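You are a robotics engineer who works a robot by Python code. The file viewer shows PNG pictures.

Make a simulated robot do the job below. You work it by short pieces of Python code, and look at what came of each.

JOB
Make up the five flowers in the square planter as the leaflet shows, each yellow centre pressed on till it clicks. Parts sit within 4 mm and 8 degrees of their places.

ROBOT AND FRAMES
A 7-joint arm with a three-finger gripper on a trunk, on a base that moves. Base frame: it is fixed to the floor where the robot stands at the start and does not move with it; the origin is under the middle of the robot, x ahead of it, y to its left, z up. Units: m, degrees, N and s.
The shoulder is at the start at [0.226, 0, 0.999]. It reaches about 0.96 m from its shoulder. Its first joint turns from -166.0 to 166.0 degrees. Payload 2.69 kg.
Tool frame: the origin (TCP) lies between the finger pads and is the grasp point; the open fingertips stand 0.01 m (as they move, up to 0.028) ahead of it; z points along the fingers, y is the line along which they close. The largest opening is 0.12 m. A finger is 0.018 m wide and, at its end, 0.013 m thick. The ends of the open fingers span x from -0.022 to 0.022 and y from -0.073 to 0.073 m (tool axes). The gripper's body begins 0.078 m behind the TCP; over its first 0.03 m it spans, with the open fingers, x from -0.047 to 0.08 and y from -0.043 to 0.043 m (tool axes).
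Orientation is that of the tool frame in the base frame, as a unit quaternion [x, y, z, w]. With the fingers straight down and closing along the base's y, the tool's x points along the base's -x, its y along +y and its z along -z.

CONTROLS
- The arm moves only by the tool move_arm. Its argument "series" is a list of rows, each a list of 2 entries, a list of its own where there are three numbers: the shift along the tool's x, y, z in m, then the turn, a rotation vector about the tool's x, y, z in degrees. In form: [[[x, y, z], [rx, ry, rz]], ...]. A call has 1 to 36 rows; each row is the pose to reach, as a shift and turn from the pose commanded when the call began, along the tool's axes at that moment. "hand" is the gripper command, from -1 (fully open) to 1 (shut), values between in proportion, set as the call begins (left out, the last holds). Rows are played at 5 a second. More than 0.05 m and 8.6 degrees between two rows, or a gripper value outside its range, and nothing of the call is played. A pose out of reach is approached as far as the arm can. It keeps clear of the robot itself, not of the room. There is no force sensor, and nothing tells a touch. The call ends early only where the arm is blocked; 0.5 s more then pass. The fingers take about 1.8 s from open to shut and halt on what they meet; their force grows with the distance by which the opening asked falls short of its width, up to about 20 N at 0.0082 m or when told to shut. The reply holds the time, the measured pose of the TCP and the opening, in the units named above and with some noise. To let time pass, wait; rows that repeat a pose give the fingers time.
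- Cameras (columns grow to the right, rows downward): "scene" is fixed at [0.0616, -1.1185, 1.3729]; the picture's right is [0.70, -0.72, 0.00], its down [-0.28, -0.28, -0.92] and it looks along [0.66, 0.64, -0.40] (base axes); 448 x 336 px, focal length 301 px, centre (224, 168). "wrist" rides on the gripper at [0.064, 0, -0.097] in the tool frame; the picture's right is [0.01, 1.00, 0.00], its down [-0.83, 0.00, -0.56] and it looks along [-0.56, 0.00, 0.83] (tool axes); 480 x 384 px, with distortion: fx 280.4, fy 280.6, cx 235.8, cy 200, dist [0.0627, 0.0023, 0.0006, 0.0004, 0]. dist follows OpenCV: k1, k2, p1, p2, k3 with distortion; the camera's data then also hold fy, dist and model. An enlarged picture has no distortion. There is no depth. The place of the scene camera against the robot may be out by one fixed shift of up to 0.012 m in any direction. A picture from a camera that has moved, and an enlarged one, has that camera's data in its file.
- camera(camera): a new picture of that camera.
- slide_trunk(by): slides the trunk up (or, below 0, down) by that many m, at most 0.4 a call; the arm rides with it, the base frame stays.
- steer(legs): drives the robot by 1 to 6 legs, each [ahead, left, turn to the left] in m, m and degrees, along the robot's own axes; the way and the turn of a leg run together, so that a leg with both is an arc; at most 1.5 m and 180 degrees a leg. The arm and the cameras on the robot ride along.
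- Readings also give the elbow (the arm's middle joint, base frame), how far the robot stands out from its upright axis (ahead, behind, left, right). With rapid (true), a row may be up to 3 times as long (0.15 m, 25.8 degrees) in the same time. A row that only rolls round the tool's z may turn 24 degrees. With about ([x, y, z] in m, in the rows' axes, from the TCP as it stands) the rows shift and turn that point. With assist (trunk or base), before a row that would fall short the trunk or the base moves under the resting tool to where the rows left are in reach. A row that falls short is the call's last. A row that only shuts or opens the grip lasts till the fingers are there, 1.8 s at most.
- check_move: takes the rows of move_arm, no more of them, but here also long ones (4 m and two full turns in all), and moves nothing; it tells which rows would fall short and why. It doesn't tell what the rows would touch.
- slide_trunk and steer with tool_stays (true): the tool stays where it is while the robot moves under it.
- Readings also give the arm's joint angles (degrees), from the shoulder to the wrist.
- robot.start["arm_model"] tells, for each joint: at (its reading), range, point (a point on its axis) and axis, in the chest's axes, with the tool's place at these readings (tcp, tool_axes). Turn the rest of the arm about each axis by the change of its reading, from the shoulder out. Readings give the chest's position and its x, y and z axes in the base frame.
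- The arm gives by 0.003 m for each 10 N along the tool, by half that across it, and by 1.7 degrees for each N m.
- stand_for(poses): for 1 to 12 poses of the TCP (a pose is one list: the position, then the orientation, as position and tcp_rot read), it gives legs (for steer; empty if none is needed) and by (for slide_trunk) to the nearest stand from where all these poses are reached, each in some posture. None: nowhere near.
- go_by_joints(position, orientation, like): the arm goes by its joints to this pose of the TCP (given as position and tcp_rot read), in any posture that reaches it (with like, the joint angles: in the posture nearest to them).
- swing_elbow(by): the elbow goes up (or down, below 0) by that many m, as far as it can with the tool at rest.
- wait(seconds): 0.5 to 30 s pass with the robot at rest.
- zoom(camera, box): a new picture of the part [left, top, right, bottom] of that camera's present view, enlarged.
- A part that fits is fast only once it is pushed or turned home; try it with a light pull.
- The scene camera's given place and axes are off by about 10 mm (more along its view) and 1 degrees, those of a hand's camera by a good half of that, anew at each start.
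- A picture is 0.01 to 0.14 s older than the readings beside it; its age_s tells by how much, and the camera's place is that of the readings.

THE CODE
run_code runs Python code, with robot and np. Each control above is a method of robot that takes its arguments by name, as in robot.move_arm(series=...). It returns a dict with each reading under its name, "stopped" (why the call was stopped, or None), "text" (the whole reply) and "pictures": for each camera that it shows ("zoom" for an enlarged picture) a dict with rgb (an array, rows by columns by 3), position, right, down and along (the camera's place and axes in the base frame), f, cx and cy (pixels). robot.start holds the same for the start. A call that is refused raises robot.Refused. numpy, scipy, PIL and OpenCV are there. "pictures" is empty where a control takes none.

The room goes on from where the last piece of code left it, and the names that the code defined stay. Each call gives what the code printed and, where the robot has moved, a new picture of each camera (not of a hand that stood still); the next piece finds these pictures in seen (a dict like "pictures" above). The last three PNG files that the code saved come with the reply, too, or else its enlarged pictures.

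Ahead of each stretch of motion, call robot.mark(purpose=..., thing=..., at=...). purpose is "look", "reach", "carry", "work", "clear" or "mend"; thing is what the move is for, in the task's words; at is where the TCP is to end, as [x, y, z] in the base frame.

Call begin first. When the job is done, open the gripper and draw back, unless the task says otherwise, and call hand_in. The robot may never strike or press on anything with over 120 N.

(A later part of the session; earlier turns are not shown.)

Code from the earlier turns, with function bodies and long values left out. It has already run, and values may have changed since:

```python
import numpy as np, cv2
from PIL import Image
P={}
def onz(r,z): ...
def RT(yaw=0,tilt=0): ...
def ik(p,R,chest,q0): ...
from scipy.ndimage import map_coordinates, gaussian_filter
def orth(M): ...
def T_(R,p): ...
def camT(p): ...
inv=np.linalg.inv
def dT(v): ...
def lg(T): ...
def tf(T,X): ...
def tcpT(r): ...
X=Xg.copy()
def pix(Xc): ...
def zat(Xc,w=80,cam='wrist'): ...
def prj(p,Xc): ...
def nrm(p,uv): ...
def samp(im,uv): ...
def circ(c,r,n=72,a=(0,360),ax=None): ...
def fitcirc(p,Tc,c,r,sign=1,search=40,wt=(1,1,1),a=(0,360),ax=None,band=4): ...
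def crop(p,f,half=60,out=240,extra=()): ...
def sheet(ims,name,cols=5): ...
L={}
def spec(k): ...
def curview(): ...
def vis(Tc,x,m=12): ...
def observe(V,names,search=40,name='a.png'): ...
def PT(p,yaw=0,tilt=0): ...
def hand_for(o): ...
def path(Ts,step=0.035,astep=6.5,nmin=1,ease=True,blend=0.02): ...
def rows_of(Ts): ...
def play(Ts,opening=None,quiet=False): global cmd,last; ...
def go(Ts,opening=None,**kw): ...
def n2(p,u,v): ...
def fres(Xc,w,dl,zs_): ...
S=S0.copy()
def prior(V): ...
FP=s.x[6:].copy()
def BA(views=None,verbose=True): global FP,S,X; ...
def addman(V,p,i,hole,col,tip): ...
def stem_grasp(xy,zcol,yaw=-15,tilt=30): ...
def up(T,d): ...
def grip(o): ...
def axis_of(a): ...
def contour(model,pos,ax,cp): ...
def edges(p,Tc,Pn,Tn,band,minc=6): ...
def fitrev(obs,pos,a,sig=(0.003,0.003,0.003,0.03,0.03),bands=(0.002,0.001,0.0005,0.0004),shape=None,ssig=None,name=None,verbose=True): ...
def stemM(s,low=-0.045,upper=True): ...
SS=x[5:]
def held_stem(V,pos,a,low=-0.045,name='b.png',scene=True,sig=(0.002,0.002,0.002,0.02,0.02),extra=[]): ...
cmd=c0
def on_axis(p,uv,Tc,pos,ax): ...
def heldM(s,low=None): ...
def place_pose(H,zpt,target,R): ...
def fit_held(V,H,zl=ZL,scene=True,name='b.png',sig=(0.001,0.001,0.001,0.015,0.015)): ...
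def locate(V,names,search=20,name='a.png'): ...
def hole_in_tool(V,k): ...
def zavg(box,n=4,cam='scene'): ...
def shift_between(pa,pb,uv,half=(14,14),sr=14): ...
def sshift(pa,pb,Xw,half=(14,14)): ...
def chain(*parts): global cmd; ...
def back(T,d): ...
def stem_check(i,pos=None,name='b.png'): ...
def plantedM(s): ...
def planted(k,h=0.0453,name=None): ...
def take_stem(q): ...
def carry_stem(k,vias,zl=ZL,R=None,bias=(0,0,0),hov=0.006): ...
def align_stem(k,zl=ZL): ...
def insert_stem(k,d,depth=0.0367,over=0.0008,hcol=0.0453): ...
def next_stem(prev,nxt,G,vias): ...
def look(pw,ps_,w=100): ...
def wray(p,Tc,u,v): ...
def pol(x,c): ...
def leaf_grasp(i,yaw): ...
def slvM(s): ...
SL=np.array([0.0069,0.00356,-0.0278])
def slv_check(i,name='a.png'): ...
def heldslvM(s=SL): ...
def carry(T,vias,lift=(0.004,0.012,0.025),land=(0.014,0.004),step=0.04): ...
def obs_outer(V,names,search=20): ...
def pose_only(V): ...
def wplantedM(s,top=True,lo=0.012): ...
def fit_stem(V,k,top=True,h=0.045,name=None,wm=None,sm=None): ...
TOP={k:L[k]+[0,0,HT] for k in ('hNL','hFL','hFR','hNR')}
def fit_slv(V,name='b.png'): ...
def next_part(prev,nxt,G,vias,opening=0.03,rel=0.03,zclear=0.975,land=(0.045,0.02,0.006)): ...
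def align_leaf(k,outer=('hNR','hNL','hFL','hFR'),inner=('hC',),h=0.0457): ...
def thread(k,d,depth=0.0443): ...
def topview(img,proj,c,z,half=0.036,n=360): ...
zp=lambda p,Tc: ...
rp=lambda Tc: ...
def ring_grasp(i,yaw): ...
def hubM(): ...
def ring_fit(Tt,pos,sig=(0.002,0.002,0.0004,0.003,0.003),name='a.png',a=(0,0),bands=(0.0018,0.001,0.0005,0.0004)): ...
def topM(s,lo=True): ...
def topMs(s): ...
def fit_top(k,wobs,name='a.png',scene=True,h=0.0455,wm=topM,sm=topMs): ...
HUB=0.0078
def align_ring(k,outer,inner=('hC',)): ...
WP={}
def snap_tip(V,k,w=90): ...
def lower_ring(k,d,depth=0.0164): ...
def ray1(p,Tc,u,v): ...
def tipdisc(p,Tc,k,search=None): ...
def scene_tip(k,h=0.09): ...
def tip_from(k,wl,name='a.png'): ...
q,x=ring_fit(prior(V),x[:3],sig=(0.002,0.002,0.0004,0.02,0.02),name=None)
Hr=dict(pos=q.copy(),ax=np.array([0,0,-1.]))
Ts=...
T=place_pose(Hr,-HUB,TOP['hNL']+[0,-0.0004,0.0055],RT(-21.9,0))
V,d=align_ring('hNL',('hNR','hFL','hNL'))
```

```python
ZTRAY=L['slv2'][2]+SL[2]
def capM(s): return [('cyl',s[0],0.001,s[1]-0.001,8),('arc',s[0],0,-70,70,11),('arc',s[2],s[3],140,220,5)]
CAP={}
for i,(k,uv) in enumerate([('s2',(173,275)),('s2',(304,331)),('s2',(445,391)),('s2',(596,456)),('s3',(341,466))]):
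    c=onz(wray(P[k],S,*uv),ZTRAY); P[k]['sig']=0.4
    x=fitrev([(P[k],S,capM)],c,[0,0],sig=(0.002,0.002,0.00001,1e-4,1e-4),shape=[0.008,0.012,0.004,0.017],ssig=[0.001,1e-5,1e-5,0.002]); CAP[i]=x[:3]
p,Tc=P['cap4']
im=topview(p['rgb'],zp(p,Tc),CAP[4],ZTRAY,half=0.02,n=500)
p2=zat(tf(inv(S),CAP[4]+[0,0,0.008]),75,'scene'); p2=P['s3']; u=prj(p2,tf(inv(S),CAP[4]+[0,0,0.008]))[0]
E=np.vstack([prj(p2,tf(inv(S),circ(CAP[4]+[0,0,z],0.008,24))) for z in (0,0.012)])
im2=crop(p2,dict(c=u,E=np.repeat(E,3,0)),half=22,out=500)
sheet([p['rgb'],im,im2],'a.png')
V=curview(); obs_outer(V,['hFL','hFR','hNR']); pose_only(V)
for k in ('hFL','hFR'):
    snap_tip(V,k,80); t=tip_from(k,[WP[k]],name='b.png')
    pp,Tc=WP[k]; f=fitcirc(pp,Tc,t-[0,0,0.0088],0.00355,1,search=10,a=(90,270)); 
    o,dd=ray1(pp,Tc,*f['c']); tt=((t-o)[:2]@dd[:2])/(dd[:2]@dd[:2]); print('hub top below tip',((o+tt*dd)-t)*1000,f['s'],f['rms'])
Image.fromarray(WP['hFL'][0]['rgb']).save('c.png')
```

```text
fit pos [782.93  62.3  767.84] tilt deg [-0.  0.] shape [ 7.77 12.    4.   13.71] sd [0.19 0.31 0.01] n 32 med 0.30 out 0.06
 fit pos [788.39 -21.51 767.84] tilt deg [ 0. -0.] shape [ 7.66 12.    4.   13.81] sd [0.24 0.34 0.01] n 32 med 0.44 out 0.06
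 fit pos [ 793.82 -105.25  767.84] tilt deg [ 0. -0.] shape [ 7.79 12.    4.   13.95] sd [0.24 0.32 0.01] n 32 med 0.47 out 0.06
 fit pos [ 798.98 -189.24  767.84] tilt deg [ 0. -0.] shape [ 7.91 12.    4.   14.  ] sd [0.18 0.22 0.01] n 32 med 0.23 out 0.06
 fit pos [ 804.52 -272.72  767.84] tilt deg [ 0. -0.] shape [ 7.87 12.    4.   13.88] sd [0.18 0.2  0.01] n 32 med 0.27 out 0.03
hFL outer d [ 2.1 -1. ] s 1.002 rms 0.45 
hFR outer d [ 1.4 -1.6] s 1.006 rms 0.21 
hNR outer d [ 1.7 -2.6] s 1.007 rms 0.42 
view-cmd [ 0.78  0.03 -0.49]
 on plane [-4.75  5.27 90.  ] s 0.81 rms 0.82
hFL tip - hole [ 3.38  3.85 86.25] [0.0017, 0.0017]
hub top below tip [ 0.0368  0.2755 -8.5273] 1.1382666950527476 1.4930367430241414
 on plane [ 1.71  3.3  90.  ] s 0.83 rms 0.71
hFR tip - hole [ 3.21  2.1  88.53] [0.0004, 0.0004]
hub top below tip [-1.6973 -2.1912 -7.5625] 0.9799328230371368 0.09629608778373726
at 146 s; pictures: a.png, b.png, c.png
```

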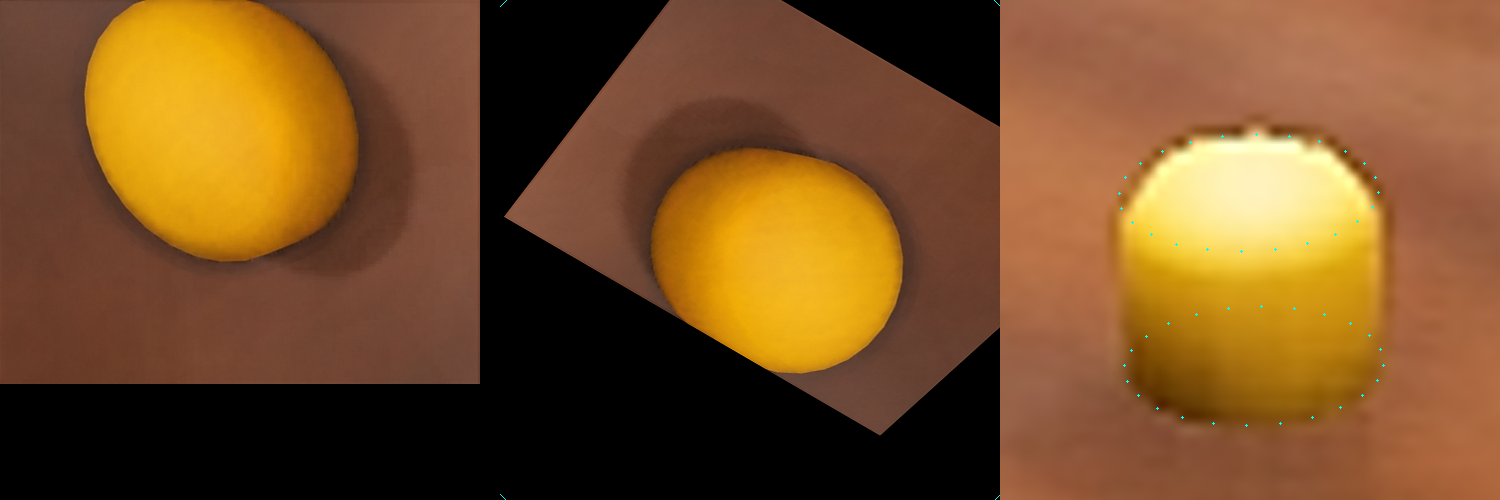

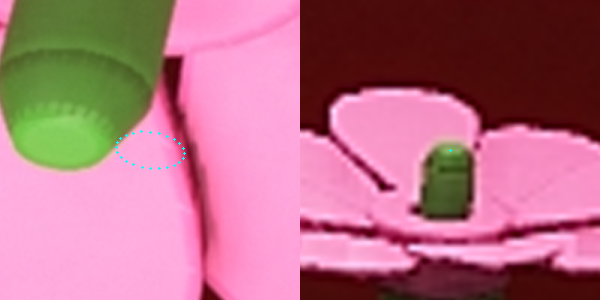

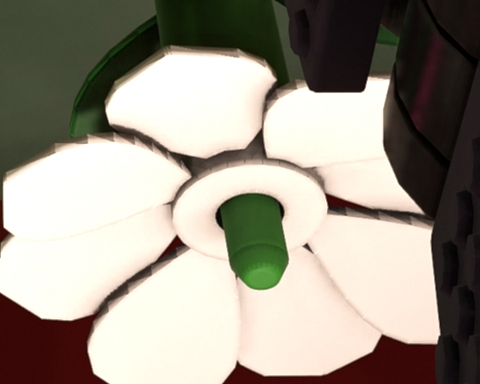

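```python
def greenpic(p):
    f=p['rgb'].astype(np.float32); g=np.clip((f[...,1]-f[...,0])/(f[...,1]+f[...,0]+20)*900+20,0,120)*2
    q={k:v for k,v in p.items() if k!='sm'}; q['rgb']=np.repeat(g[...,None],3,2).astype(np.uint8); return q
TIPW=[('cyl',SS[0],-0.006,-0.0025,5),('arc',0.0017,0,135,225,7),('arc',SS[0],-0.0022,92,110,2),('arc',SS[0],-0.0022,-110,-92,2)]
TIPS=[('cyl',SS[0],-0.007,-0.003,8),('arc',0.0017,0,150,210,3)]
def tip_fit(k,wl,h=0.09,name='b.png',scene=True):
    obs=[(greenpic(p),Tc,TIPW) for p,Tc in wl]; raw=[p for p,_ in wl]
    if scene:
        ps_=zat(tf(inv(S),L[k]+[0,0,h]),75,'scene'); g=greenpic(ps_); g['sig']=0.4; obs.append((g,S,TIPS)); raw.append(ps_)
    m=0.0035 if h<0.1 else 0.006; gs=np.arange(-m,m+1e-6,0.00035); best=(-1,)
    for p,Tc,md in obs: p['gm']=np.hypot(*np.gradient(gaussian_filter(p['rgb'][...,0].astype(np.float32),max(1.0,0.0003*p['f']/tf(inv(Tc),L[k]+[0,0,h])[2]))))[...,None]; p['gm']/=p['gm'].max()
    base=[contour(md,L[k]+[0,0,h],np.array([0,0,1.]),Tc[:3,3])[0] for p,Tc,md in obs]
    for dx in gs:
        for dy in gs:
            sc=sum(samp(p['gm'],prj(p,tf(inv(Tc),b+[dx,dy,0]))).mean() for (p,Tc,md),b in zip(obs,base))
            if sc>best[0]: best=(sc,dx,dy)
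    x=fitrev(obs,L[k]+[best[1],best[2],h],[best[1]/h*0.7,best[2]/h*0.7],sig=(0.001,0.001,0.0003,0.003,0.003),bands=(0.0008,0.0005,0.0004),verbose=False)
    ims=[]
    for (g,Tc,md),p in zip(obs,raw):
        E=prj(p,tf(inv(Tc),contour(md,x[:3],axis_of(x[3:5]),Tc[:3,3])[0])); xc=tf(inv(Tc),x[:3])
        ims.append(crop(p,dict(c=prj(p,xc)[0],E=np.repeat(E,3,0)),half=max(20,0.009*p['f']/xc[2]),out=300))
    if name: sheet(ims,name)
    TOP[k]=x[:3]; print(k,'tip - hole',((x[:3]-L[k])*1000).round(2)); return ims
ims=tip_fit('hFL',[WP['hFL']],name=None)+tip_fit('hFR',[WP['hFR']],name=None)
snap_tip(V,'hNR',80); ims+=tip_fit('hNR',[WP['hNR']],name=None)
sheet(ims,'b.png',cols=4)
ZC=0.0258
def cap_grasp(i,yaw):
    R=RT(yaw,0); return T_(R,CAP[i]+[0,0,0.0055+ZC]-0.0005*R[:,1])
for i in (4,3,2):
    G=cap_grasp(i,-44.4); print(i,robot.check_move(series=rows_of([up(cmd,0.035),up(G,0.12),G]))['text'])
```

```text
hFL tip - hole [ 0.23  0.53 90.08]
hFR tip - hole [ 0.84 -0.39 89.4 ]
hNR tip - hole [-2.28 -2.55 89.79]
4 every row is in reach
3 every row is in reach
2 every row is in reach
at 146 s; pictures: scene, wrist, b.png
```

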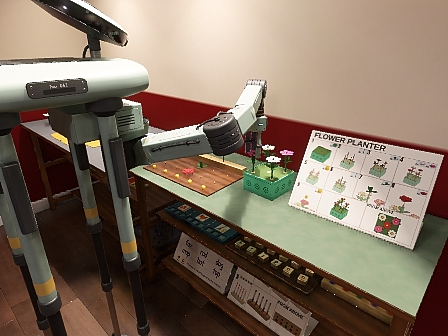

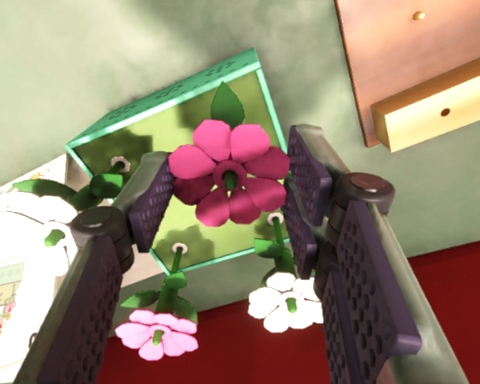

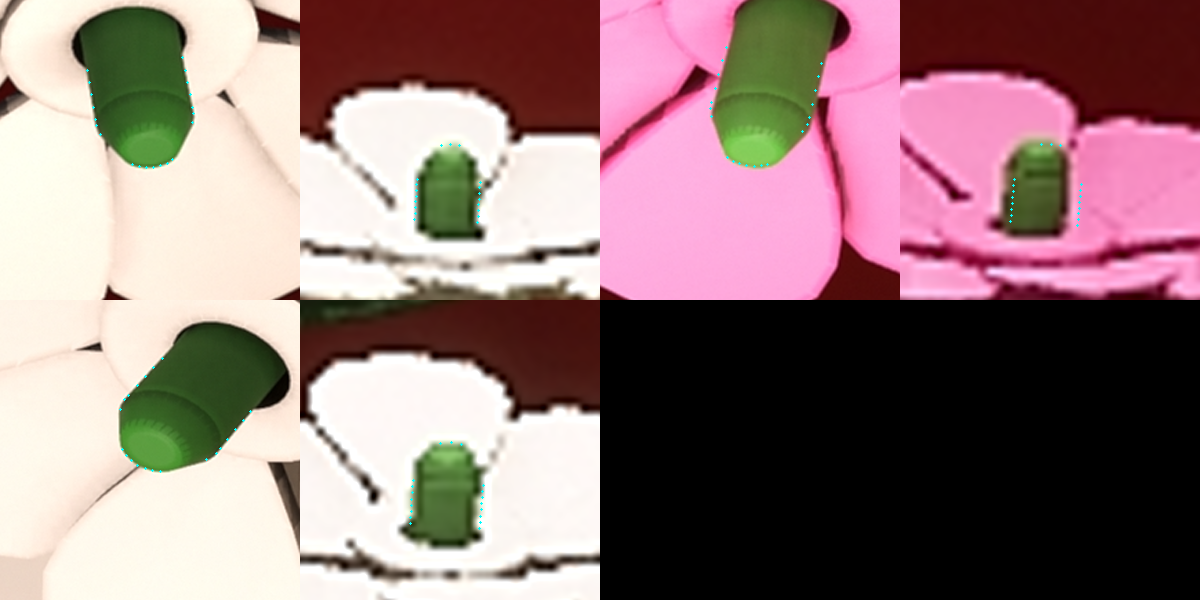

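```python
def tip_fit(k,wl,h=0.09,name='b.png',scene=True):
    obs=[(p,Tc,TIPW) for p,Tc in wl]
    if scene:
        ps_=zat(tf(inv(S),L[k]+[0,0,h]),75,'scene'); ps_['sig']=0.4; obs.append((ps_,S,TIPS))
    m=0.0035 if h<0.1 else 0.006; gs=np.arange(-m,m+1e-6,0.00035); best=(-1,); GM=[]
    for p,Tc,md in obs:
        g=gaussian_filter(greenpic(p)['rgb'][...,0].astype(np.float32),max(1.0,0.0003*p['f']/tf(inv(Tc),L[k]+[0,0,h])[2])); gm=np.hypot(*np.gradient(g))[...,None]; GM.append(gm/gm.max())
    base=[contour(md,L[k]+[0,0,h],np.array([0,0,1.]),Tc[:3,3])[0] for p,Tc,md in obs]
    for dx in gs:
        for dy in gs:
            sc=sum(samp(gm,prj(p,tf(inv(Tc),b+[dx,dy,0]))).mean() for (p,Tc,md),b,gm in zip(obs,base,GM))
            if sc>best[0]: best=(sc,dx,dy)
    x=fitrev(obs,L[k]+[best[1],best[2],h],[best[1]/h*0.7,best[2]/h*0.7],sig=(0.001,0.001,0.0003,0.003,0.003),bands=(0.0015,0.001,0.0005,0.0004),verbose=False)
    ims=[]
    for p,Tc,md in obs:
        E=prj(p,tf(inv(Tc),contour(md,x[:3],axis_of(x[3:5]),Tc[:3,3])[0])); xc=tf(inv(Tc),x[:3])
        ims.append(crop(p,dict(c=prj(p,xc)[0],E=np.repeat(E,3,0)),half=max(20,0.009*p['f']/xc[2]),out=300))
    if name: sheet(ims,name)
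    TOP[k]=x[:3]; print(k,'tip - hole',((x[:3]-L[k])*1000).round(2)); return ims
ims=sum([tip_fit(k,[WP[k]],name=None) for k in ('hFL','hFR','hNR')],[]); sheet(ims,'b.png',cols=4)
G=up(cap_grasp(4,-44.4),[0,-0.0007,0.0003]); print(G[:3,3])
robot.mark(purpose="clear",thing="second pink petals",at=[0.957,-0.411,0.975])
play([up(cmd,0.0004)],0.064)
robot.mark(purpose="reach",thing="first yellow centre",at=G[:3,3].tolist())
Ts=chain([up(cmd,0.01),up(cmd,0.024),up(cmd,[-0.004,0.004,0.036])])
Ts=chain(Ts,([PT((0.89,-0.35,0.965),-29,0),PT((0.82,-0.287,0.88),-41,0),up(G,0.04)],dict(step=0.04,ease=False)),[up(G,0.018),up(G,0.005),G])
# the fingers must be above the petals before they narrow
r=play(Ts[:3]); r=play(Ts[3:],0.032)
CS=np.array([0.0079,0.011,0.0045,0.014])
def wcapM(s,sides=True):
    m=[('arc',s[0],0,-60,60,13),('arc',s[0],s[1],125,235,11)]
    if sides: m+=[('cyl',s[0],0.001,s[1]-0.001,6)]
    return m
V=curview(); Tt=prior(V); Tc=Tt@X; p=zat(tf(inv(Tc),CAP[4]+[0,0,0.006]),90)
x=fitrev([(p,Tc,wcapM)],CAP[4],[0,0],sig=(0.002,0.002,0.0004,0.002,0.002),shape=CS,ssig=[0.0003,0.001,1e-5,1e-5],bands=(0.0025,0.0015,0.0008,0.0004),name='a.png')
print('cap foot in tool',tf(inv(Tt),x[:3])*1000)
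Image.open('a.png').resize((960,768),Image.LANCZOS).save('a.png')
```

```text
hFL tip - hole [ 0.27  0.51 90.06]
hFR tip - hole [ 0.19  0.33 90.01]
hNR tip - hole [-2.33 -2.45 89.88]
[ 0.8042 -0.2738  0.7994]
t 146.4 pos [0.9573, -0.4118, 0.9426] err mm [ 0.7  0.5 -0.5] deg [-0.25 -0.07 -0.11] open 0.0644 q [76.9, 105.4, -75.4, 103.5, -71.4, 100.2, -127.9] elbow [ 0.64 -0.56  1.1 ] trunk 0.037
t 147.6 pos [0.9535, -0.4073, 0.9791] err mm [ 0.9  1.  -0. ] deg [-0.25 -0.07 -0.11] open 0.0644 q [76.8, 108.9, -72.6, 101.5, -67.7, 102.4, -128.2] elbow [ 0.64 -0.55  1.12] trunk 0.037
t 149.9 pos [0.8026, -0.2728, 0.799] err mm [-1.6  1.  -0.4] deg [ 0.17 -0.19 -0.12] open 0.0325 q [82.3, 106.2, -87.3, 145.1, -78.5, 78.2, -73.6] elbow [ 0.61 -0.57  1.1 ] trunk 0.037
 fit pos [ 804.43 -272.62  767.84] tilt deg [-0. -0.] shape [ 7.98  9.95  4.5  14.  ] sd [0.15 0.15 0.4 ] n 36 med 0.13 out 0.00
cap foot in tool [-0.3768  0.9532 31.1351]
at 150 s; pictures: scene, wrist, b.png, a.png
```

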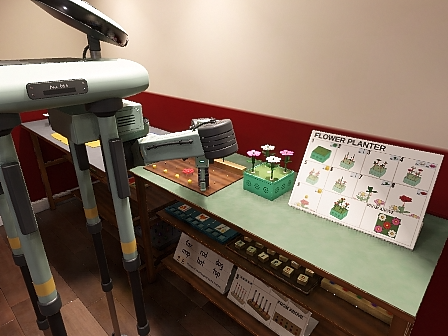

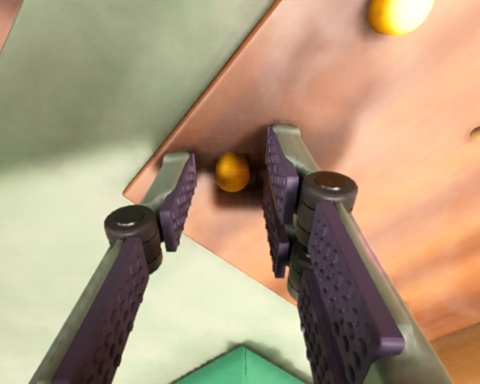

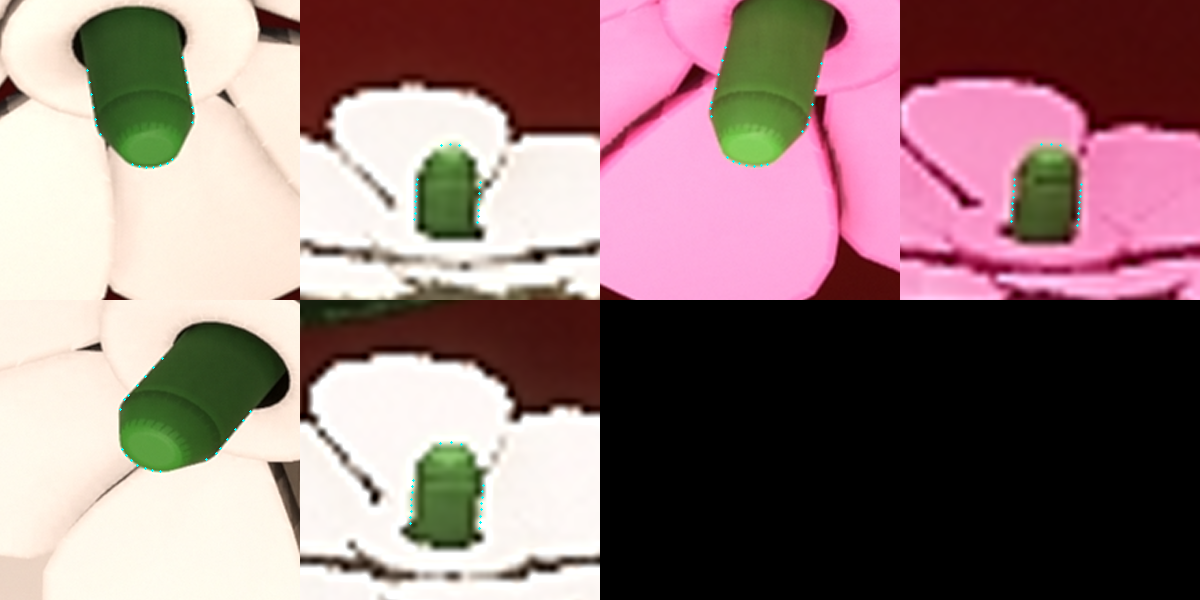

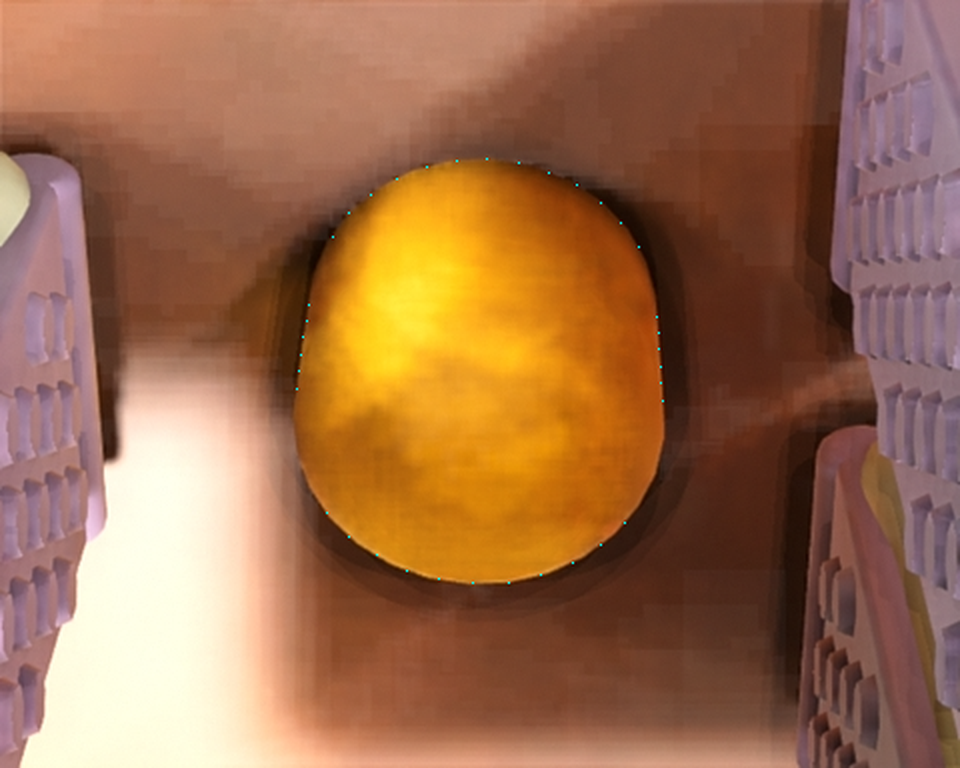

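```python
print(FP, X[:3,3])
CS=np.array([0.008,0.010,0.0045,0.014])
T=up(cmd,0.001)
r=play([T,T],0.003)
def cap_fit(Tt,pos,sig=(0.001,0.001,0.0005,0.005,0.005),name='a.png',sides=False,bands=(0.0012,0.0008,0.0004)):
    Tc=Tt@X; p=zat(tf(inv(Tc),pos+[0,0,0.006]),90)
    m=wcapM(CS,True) if sides else [('arc',CS[0],0,-50,50,13),('arc',CS[0],CS[1],135,225,11)]
    x=fitrev([(p,Tc,m)],pos,[0,0],sig=sig,bands=bands,name=name)
    q=tf(inv(Tt),x[:3]); print('cap foot in tool',q*1000); return q,x
V=curview(); q,x=cap_fit(prior(V),CAP[4])
p=zat(tf(inv(S),CAP[4]+[0,0,0.01]),75,'scene'); Image.fromarray(cv2.resize(p['rgb'][108:228,144:304],None,fx=6,fy=6,interpolation=cv2.INTER_CUBIC)).save('c.png')
```

```text
[0.0085 0.0002 0.0096 0.0262] [ 0.0624  0.0031 -0.0922]
t 150.4 pos [0.8036, -0.274, 0.8001] err mm [-0.6 -0.2 -0.3] deg [ 0.17 -0.19 -0.01] open 0.0146 q [82.4, 106.2, -87.1, 145.0, -78.3, 78.3, -73.8] elbow [ 0.61 -0.57  1.1 ] trunk 0.037
 fit pos [ 804.46 -273.66  767.91] tilt deg [ 0.   -0.01] shape [] sd [0.09 0.1  0.24] n 24 med 0.15 out 0.00
cap foot in tool [-0.1851  0.534  32.4063]
at 150 s; pictures: scene, wrist, a.png, c.png
```

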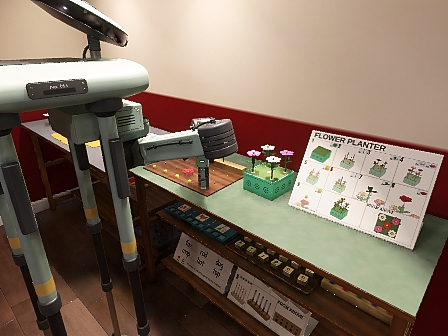

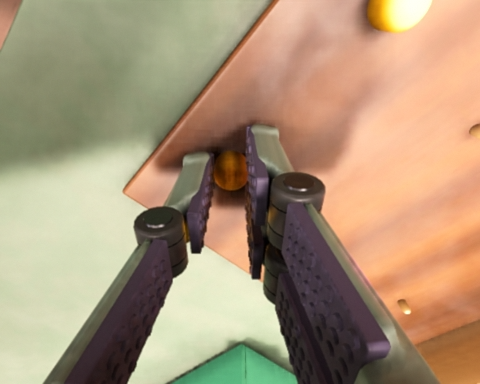

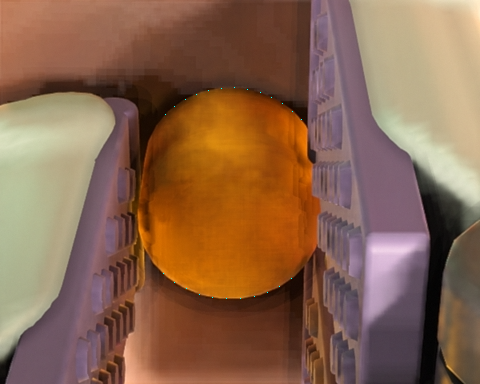

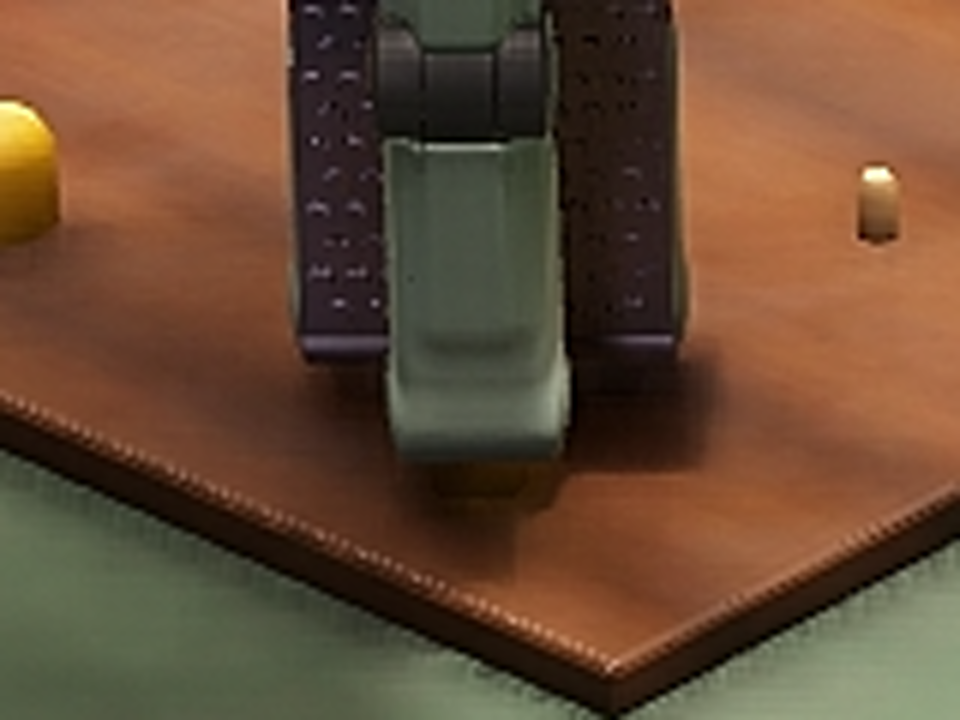

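```python
Hc=dict(pos=q.copy(),ax=np.array([0,0,-1.]))
BP=np.array([-0.0004,-0.0005,0.0004])
T=place_pose(Hc,0,TOP['hNR']+BP+[0,0,0.004],RT(-44.4,0)); print(T[:3,3])
robot.mark(purpose="carry",thing="first yellow centre",at=(T[:3,3]-[0,0,0.012]).tolist())
r=carry(T,[PT((0.82,-0.3,0.9),-44.4,0),PT((0.895,-0.42,0.985),-44.4,0),up(T,[-0.012,0.016,0.017])],land=(0.008,0.002))
def align_cap(k,outer,inner=('hC',)):
    V=curview(); obs_outer(V,outer); observe(V,inner,search=20,name=None); pose_only(V)
    q,x=cap_fit(V['T'],tf(V['T'],Hc['pos']),sig=(0.001,0.001,0.0003,0.005,0.005),name=None)
    foot=x[:3]; d=TOP[k]-foot; print('tip - foot',d*1000)
    p=zat(tf(inv(S),TOP[k]),75,'scene'); u0=np.round(prj(p,tf(inv(S),TOP[k]))[0]).astype(int)-[80,60]
    im=cv2.resize(p['rgb'][u0[1]:u0[1]+120,u0[0]:u0[0]+160],None,fx=4,fy=4,interpolation=cv2.INTER_CUBIC)
    for Xw,c in ((TOP[k],(0,255,255)),(foot,(255,255,0))):
        u=(prj(p,tf(inv(S),Xw))[0]-u0+0.5)*4-0.5; cv2.circle(im,(int(u[0]),int(u[1])),2,c,-1)
    Tc=V['T']@X; pw=zat(tf(inv(Tc),TOP[k]-[0,0,0.004]),110); iw=pw['rgb'].copy()
    for u in prj(pw,tf(inv(Tc),circ(TOP[k]-[0,0,0.0088],0.008,36))): cv2.circle(iw,(int(round(u[0])),int(round(u[1]))),1,(0,255,255),-1)
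    sheet([cv2.resize(iw,(600,480)),im],'c.png')
    return V,d
V,d=align_cap('hNR',('hNR','hNL','hFR'))
```

```text
[ 0.9554 -0.5088  0.9664]
15
t 153.8 pos [0.9547, -0.5087, 0.9666] err mm [-0.7  0.1  0.2] deg [ 0.11 -0.04 -0.01] open 0.0146 q [81.7, 107.7, -76.9, 92.4, -71.3, 101.6, -121.0] elbow [ 0.61 -0.56  1.12] trunk 0.037
hNR outer d [-4.3 -6.9] s 0.909 rms 1.29 REJ
hFR outer d [  0.3 -21.5] s 0.873 rms 1.46 REJ
hC d [ 2.2 -0.1] s 0.967 rms 0.15 sc 12.9 
view-cmd [ 0.21  0.23 -0.17]
 fit pos [ 956.3  -508.32  933.79] tilt deg [-0.01  0.02] shape [] sd [0.08 0.09 0.21] n 24 med 0.22 out 0.04
cap foot in tool [-0.2541  0.5919 32.4905]
tip - foot [ 0.0396  0.2275 -4.1539]
at 154 s; pictures: scene, wrist, c.png
```

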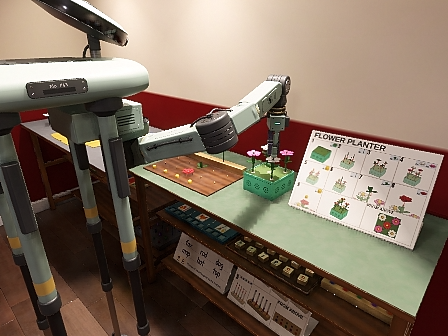

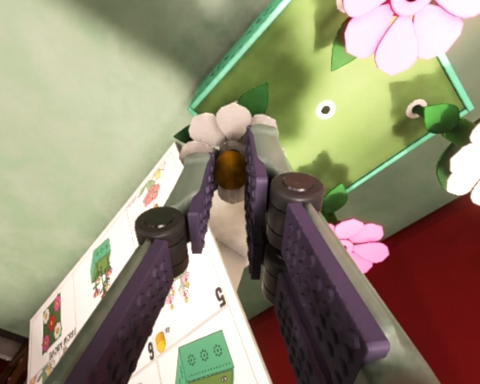

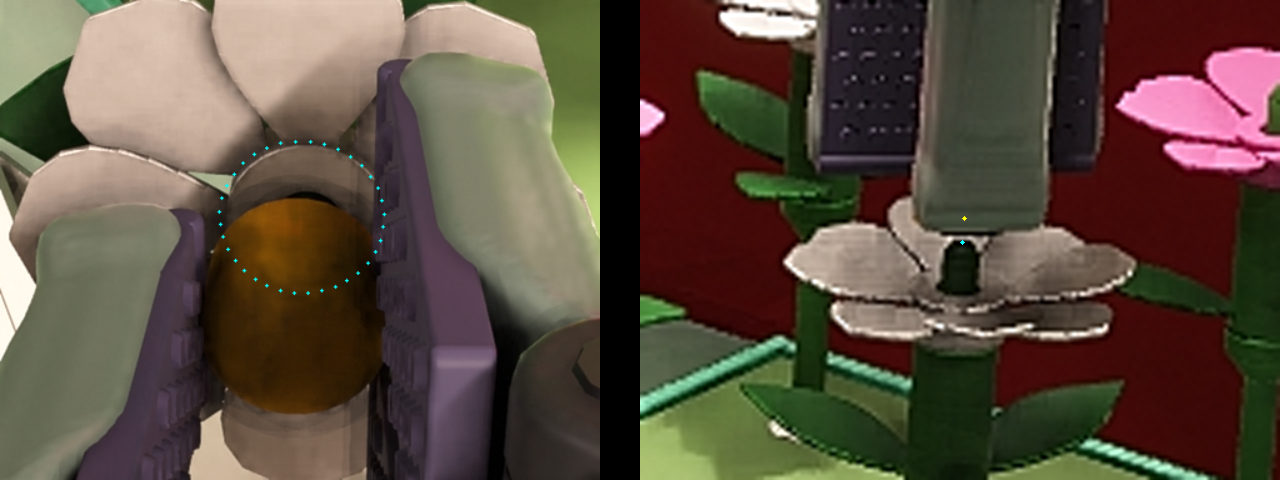

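```python
k='hNR'
c0=up(cmd,[d[0],d[1],0]); h=-d[2]; lean=np.r_[(TOP[k]-L[k])[:2],0]
sc=tf(inv(S),TOP[k]); pa=zat(sc,75,'scene'); fpos=cmd[:3,3]+cmd[:3,:3]@[0,-0.025,-0.022]; cola=L[k]+0.5*lean+[0,0,0.04]
robot.mark(purpose="work",thing="first yellow centre, pressed on",at=(c0[:3,3]-[0,0,h+0.0088]).tolist())
def capstate(name='c.png'):
    pb=zat(sc,75,'scene'); print('cmd depth %.2f'%((c0[2,3]-cmd[2,3]-h)*1000),'| knuckle',sshift2(pa,pb,fpos),'| collar',sshift(pa,pb,cola,(9,7)))
    V=curview(); Tt=prior(V); q,x=cap_fit(Tt,tf(Tt,Hc['pos']),sig=(0.001,0.001,0.0015,0.005,0.005),name=None)
    u0=np.round(prj(pb,sc)[0]).astype(int)-[80,60]
    im=cv2.resize(pb['rgb'][u0[1]:u0[1]+120,u0[0]:u0[0]+160],None,fx=4,fy=4,interpolation=cv2.INTER_CUBIC)
    pw=zat(tf(inv(X),[0,0,0.03]),130); sheet([cv2.resize(pw['rgb'],(600,480)),im],name); return pb,pw
def sshift2(pa,pb,Xw,half=(16,14)):
    xc=tf(inv(S),Xw); uv=prj(pa,xc)[0]; d_,q=shift_between(pa,pb,uv,half,sr=32)
    ez=prj(pa,tf(inv(S),Xw+[0,0,0.001]))[0]-uv; er=prj(pa,tf(inv(S),Xw+0.001*S[:3,0]))[0]-uv
    s_=np.linalg.solve(np.c_[ez,er],d_); return 'dz %.2f (depth %.2f) side %.2f q %.2f'%(s_[0],-s_[0]-h*1000,s_[1],q)
r=play([up(c0,-h*0.6),up(c0,-h-0.0005),up(c0,-h-0.003),up(c0,-0.4*lean-[0,0,h+0.0045]),up(c0,-0.75*lean-[0,0,h+0.0065]),up(c0,-0.8*lean-[0,0,h+0.0085])])
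pb,pw=capstate()
```

```text
t 155.2 pos [0.9581, -0.5056, 0.955] err mm [0.8 1.1 1.2] deg [ 0.06 -0.15 -0.16] open 0.0146 q [81.6, 106.9, -77.7, 93.2, -72.1, 100.6, -120.5] elbow [ 0.61 -0.57  1.11] trunk 0.037
cmd depth 8.50 | knuckle dz -10.35 (depth 6.19) side -0.45 q 0.94 | collar dz 0.71 side -0.21 q 0.95
 fit pos [ 957.78 -504.85  923.45] tilt deg [-0.07 -0.06] shape [] sd [0.13 0.12 0.32] n 24 med 0.39 out 0.00
cap foot in tool [ 0.6626  0.7421 30.9302]
at 155 s; pictures: scene, wrist, c.png
```

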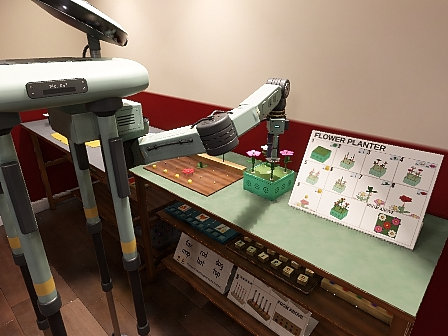

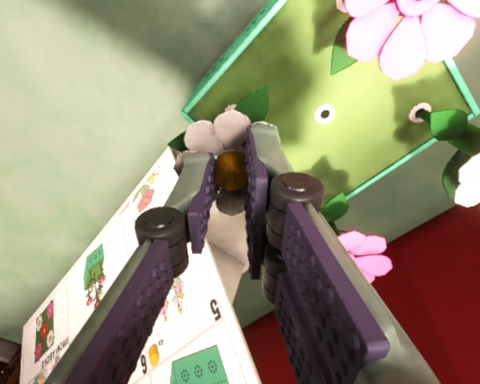

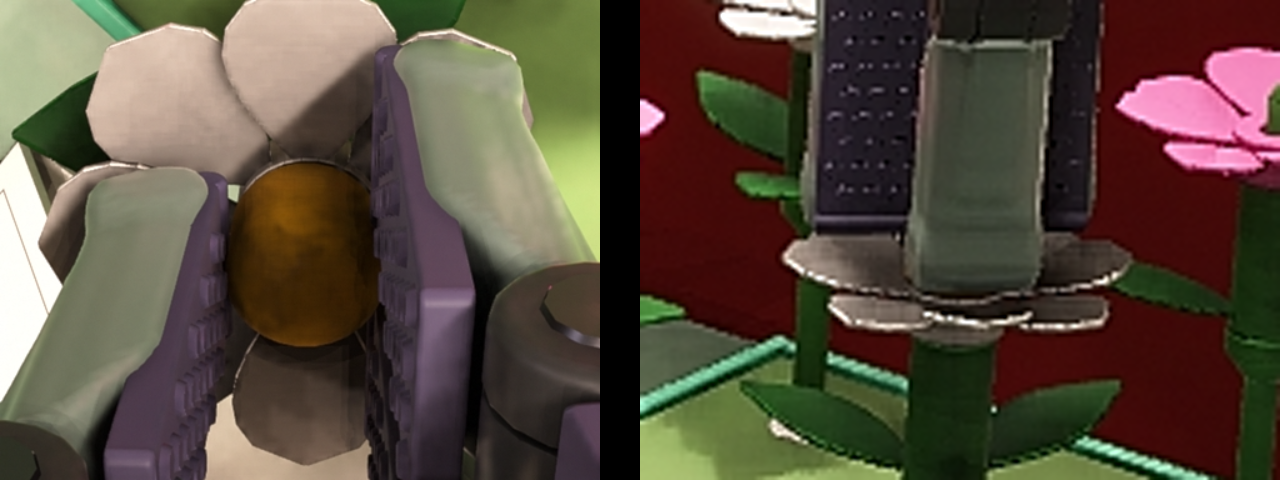

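```python
pa=pb; fpos=cmd[:3,3]+cmd[:3,:3]@[0,-0.025,-0.022]; pw1=pw
r=play([up(cmd,-0.0015),up(cmd,-0.003),up(cmd,-0.004)])
pb,pw=capstate()
print('cap image shift',shift_between(pw1,pw,(243,225),(40,60),10))
```

```text
t 156.0 pos [0.9579, -0.5052, 0.9546] err mm [0.6 1.5 4.8] deg [ 0.13 -0.3  -0.16] open 0.0146 q [81.6, 106.8, -77.7, 93.4, -72.2, 100.4, -120.4] elbow [ 0.61 -0.56  1.11] trunk 0.037
cmd depth 12.50 | knuckle dz -0.65 (depth -3.50) side -0.50 q 0.85 | collar dz -0.27 side -0.23 q 0.98
 fit pos [ 957.6  -504.78  921.38] tilt deg [-0.07 -0.07] shape [] sd [0.13 0.12 0.33] n 24 med 0.38 out 0.00
cap foot in tool [ 0.5369  0.7423 31.1318]
cap image shift (array([0.125, 0.   ]), 0.9935505390167236)
at 156 s; pictures: scene, wrist, c.png
```

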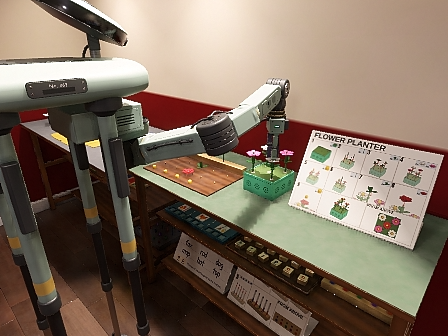

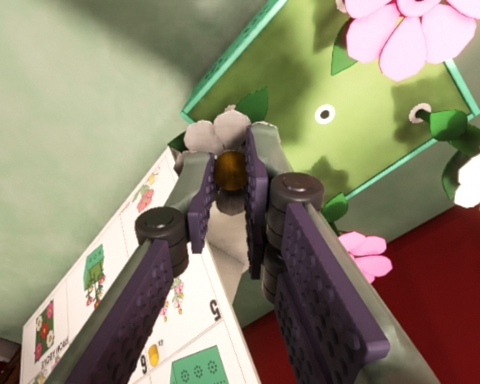

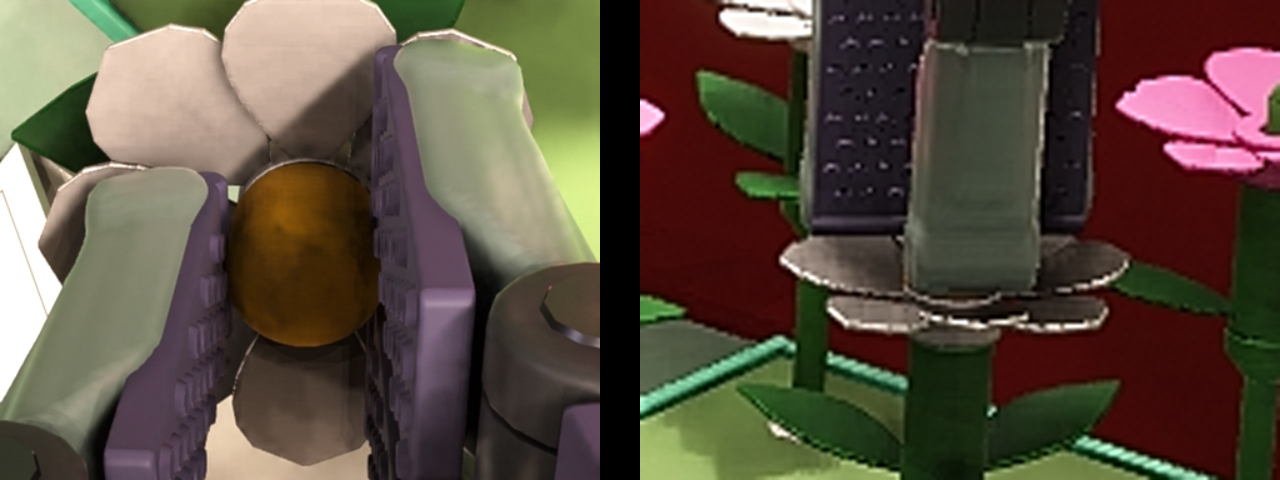

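```python
pa=pb; pw1=pw
P['press']=zat(tf(inv(X),[0,0,0.03]),80)
r=play([up(cmd,0.003),up(cmd,0.006),up(cmd,0.008)])
pb,pw=capstate()
print('cap image shift',shift_between(pw1,pw,(243,225),(40,60),10),'petal image shift',shift_between(pw1,pw,(150,70),(60,45),20))
Image.fromarray(P['press']['rgb']).resize((960,768),Image.LANCZOS).save('a.png')
```

```text
t 157.1 pos [0.9582, -0.5065, 0.9568] err mm [ 0.9  0.2 -1. ] deg [ 0.21 -0.09 -0.16] open 0.0146 q [81.5, 107.1, -77.5, 92.9, -71.9, 100.9, -120.5] elbow [ 0.61 -0.56  1.11] trunk 0.037
cmd depth 4.50 | knuckle dz 2.70 (depth -6.85) side 0.51 q 0.93 | collar dz 2.67 side 0.16 q 0.97
 fit pos [ 958.06 -505.49  926.13] tilt deg [-0.07 -0.07] shape [] sd [0.13 0.12 0.34] n 24 med 0.36 out 0.00
cap foot in tool [ 0.5815  0.7613 31.0302]
cap image shift (array([0.125, 0.   ]), 0.9923393130302429) petal image shift (array([0., 0.]), 0.9801295399665833)
at 157 s; pictures: scene, wrist, c.png, a.png
```

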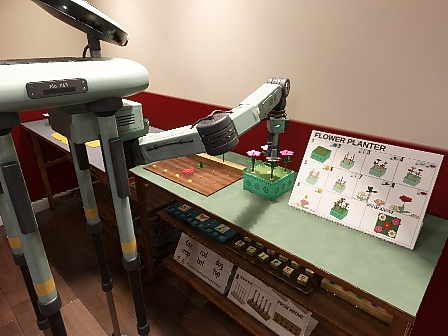

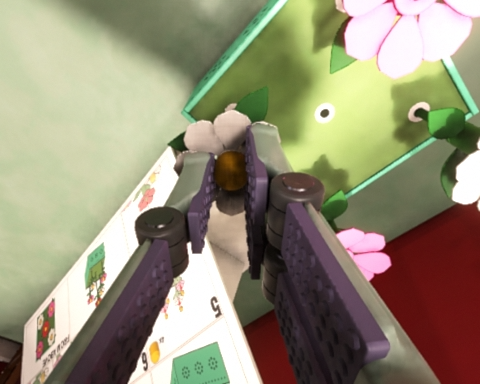

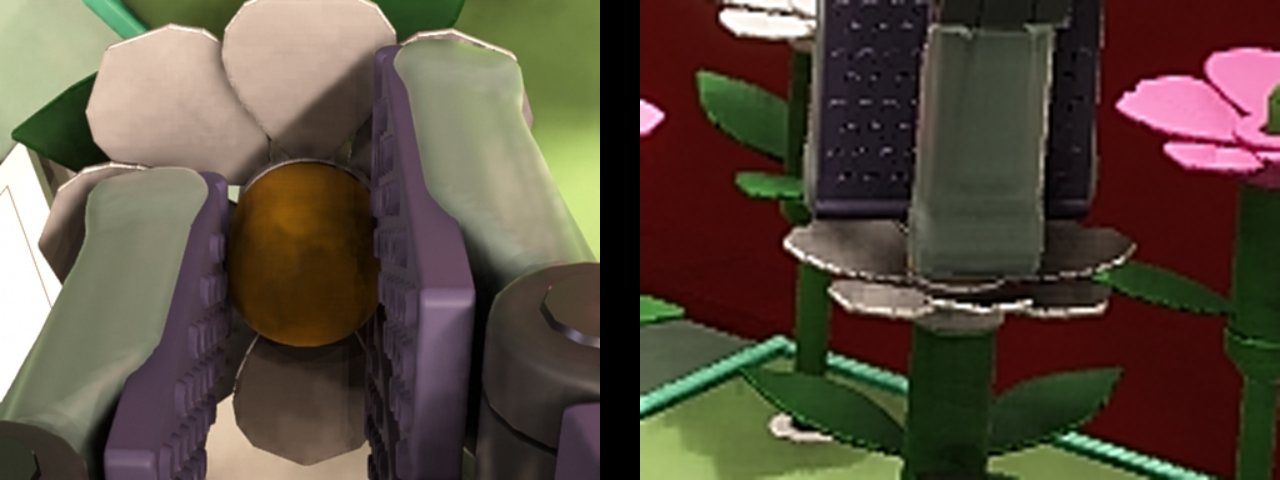

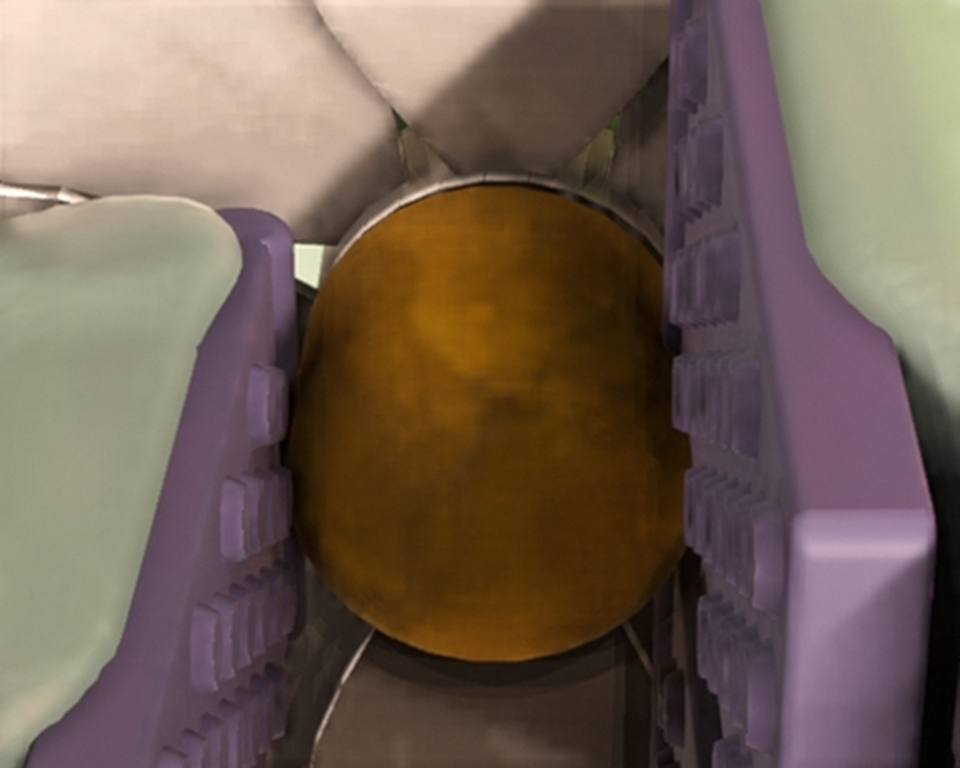

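```python
r=play([up(cmd,-0.002),up(cmd,-0.0035)])
pb,pw=capstate(name='b.png')
G=up(cap_grasp(3,-44.4),[0.0004,-0.0007,0.0013])
r=next_part("first yellow centre","second yellow centre",G,[PT((0.895,-0.41,0.982),-44.4,0),PT((0.81,-0.22,0.89),-44.4,0)],opening=0.026,rel=0.026,zclear=0.98,land=(0.04,0.018,0.005))
V=curview(); q,x=cap_fit(prior(V),CAP[3],sig=(0.002,0.002,0.0004,0.002,0.002),sides=True,bands=(0.0025,0.0015,0.0008,0.0004))
p=zat(tf(inv(S),L['hC']+[0,0,0.06]),75,'scene'); Image.fromarray(p['rgb']).resize((1344,1008),Image.BICUBIC).save('c.png')
```

```text
t 157.7 pos [0.9579, -0.5058, 0.9544] err mm [0.6 0.9 0.1] deg [ 0.06 -0.15 -0.16] open 0.0146 q [81.5, 106.9, -77.7, 93.2, -72.1, 100.6, -120.5] elbow [ 0.61 -0.57  1.11] trunk 0.037
cmd depth 8.00 | knuckle dz 0.57 (depth -4.73) side 0.58 q 0.88 | collar dz 0.36 side 0.22 q 0.97
 fit pos [ 958.13 -505.11  923.  ] tilt deg [-0.07 -0.07] shape [] sd [0.13 0.12 0.33] n 24 med 0.34 out 0.00
cap foot in tool [ 0.5201  0.7573 31.1376]
t 158.2 pos [0.9578, -0.5058, 0.9541] err mm [ 0.5  0.9 -0.6] deg [ 0.06 -0.15 -0.16] open 0.0262 q [81.6, 106.8, -77.7, 93.3, -72.1, 100.6, -120.4] elbow [ 0.61 -0.57  1.11] trunk 0.037
16
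t 161.7 pos [0.7991, -0.1892, 0.7994] err mm [ 0.1  1.1 -1. ] deg [ 0.04  0.11 -0.12] open 0.0262 q [65.4, 105.7, -87.1, 145.6, -78.5, 78.7, -56.1] elbow [ 0.7  -0.53  1.1 ] trunk 0.037
 fit pos [ 799.35 -188.6   767.52] tilt deg [-0.  0.] shape [] sd [0.08 0.08 0.21] n 36 med 0.09 out 0.03
cap foot in tool [ 0.5914  0.4404 32.3232]
at 162 s; pictures: scene, wrist, b.png, a.png, c.png
```

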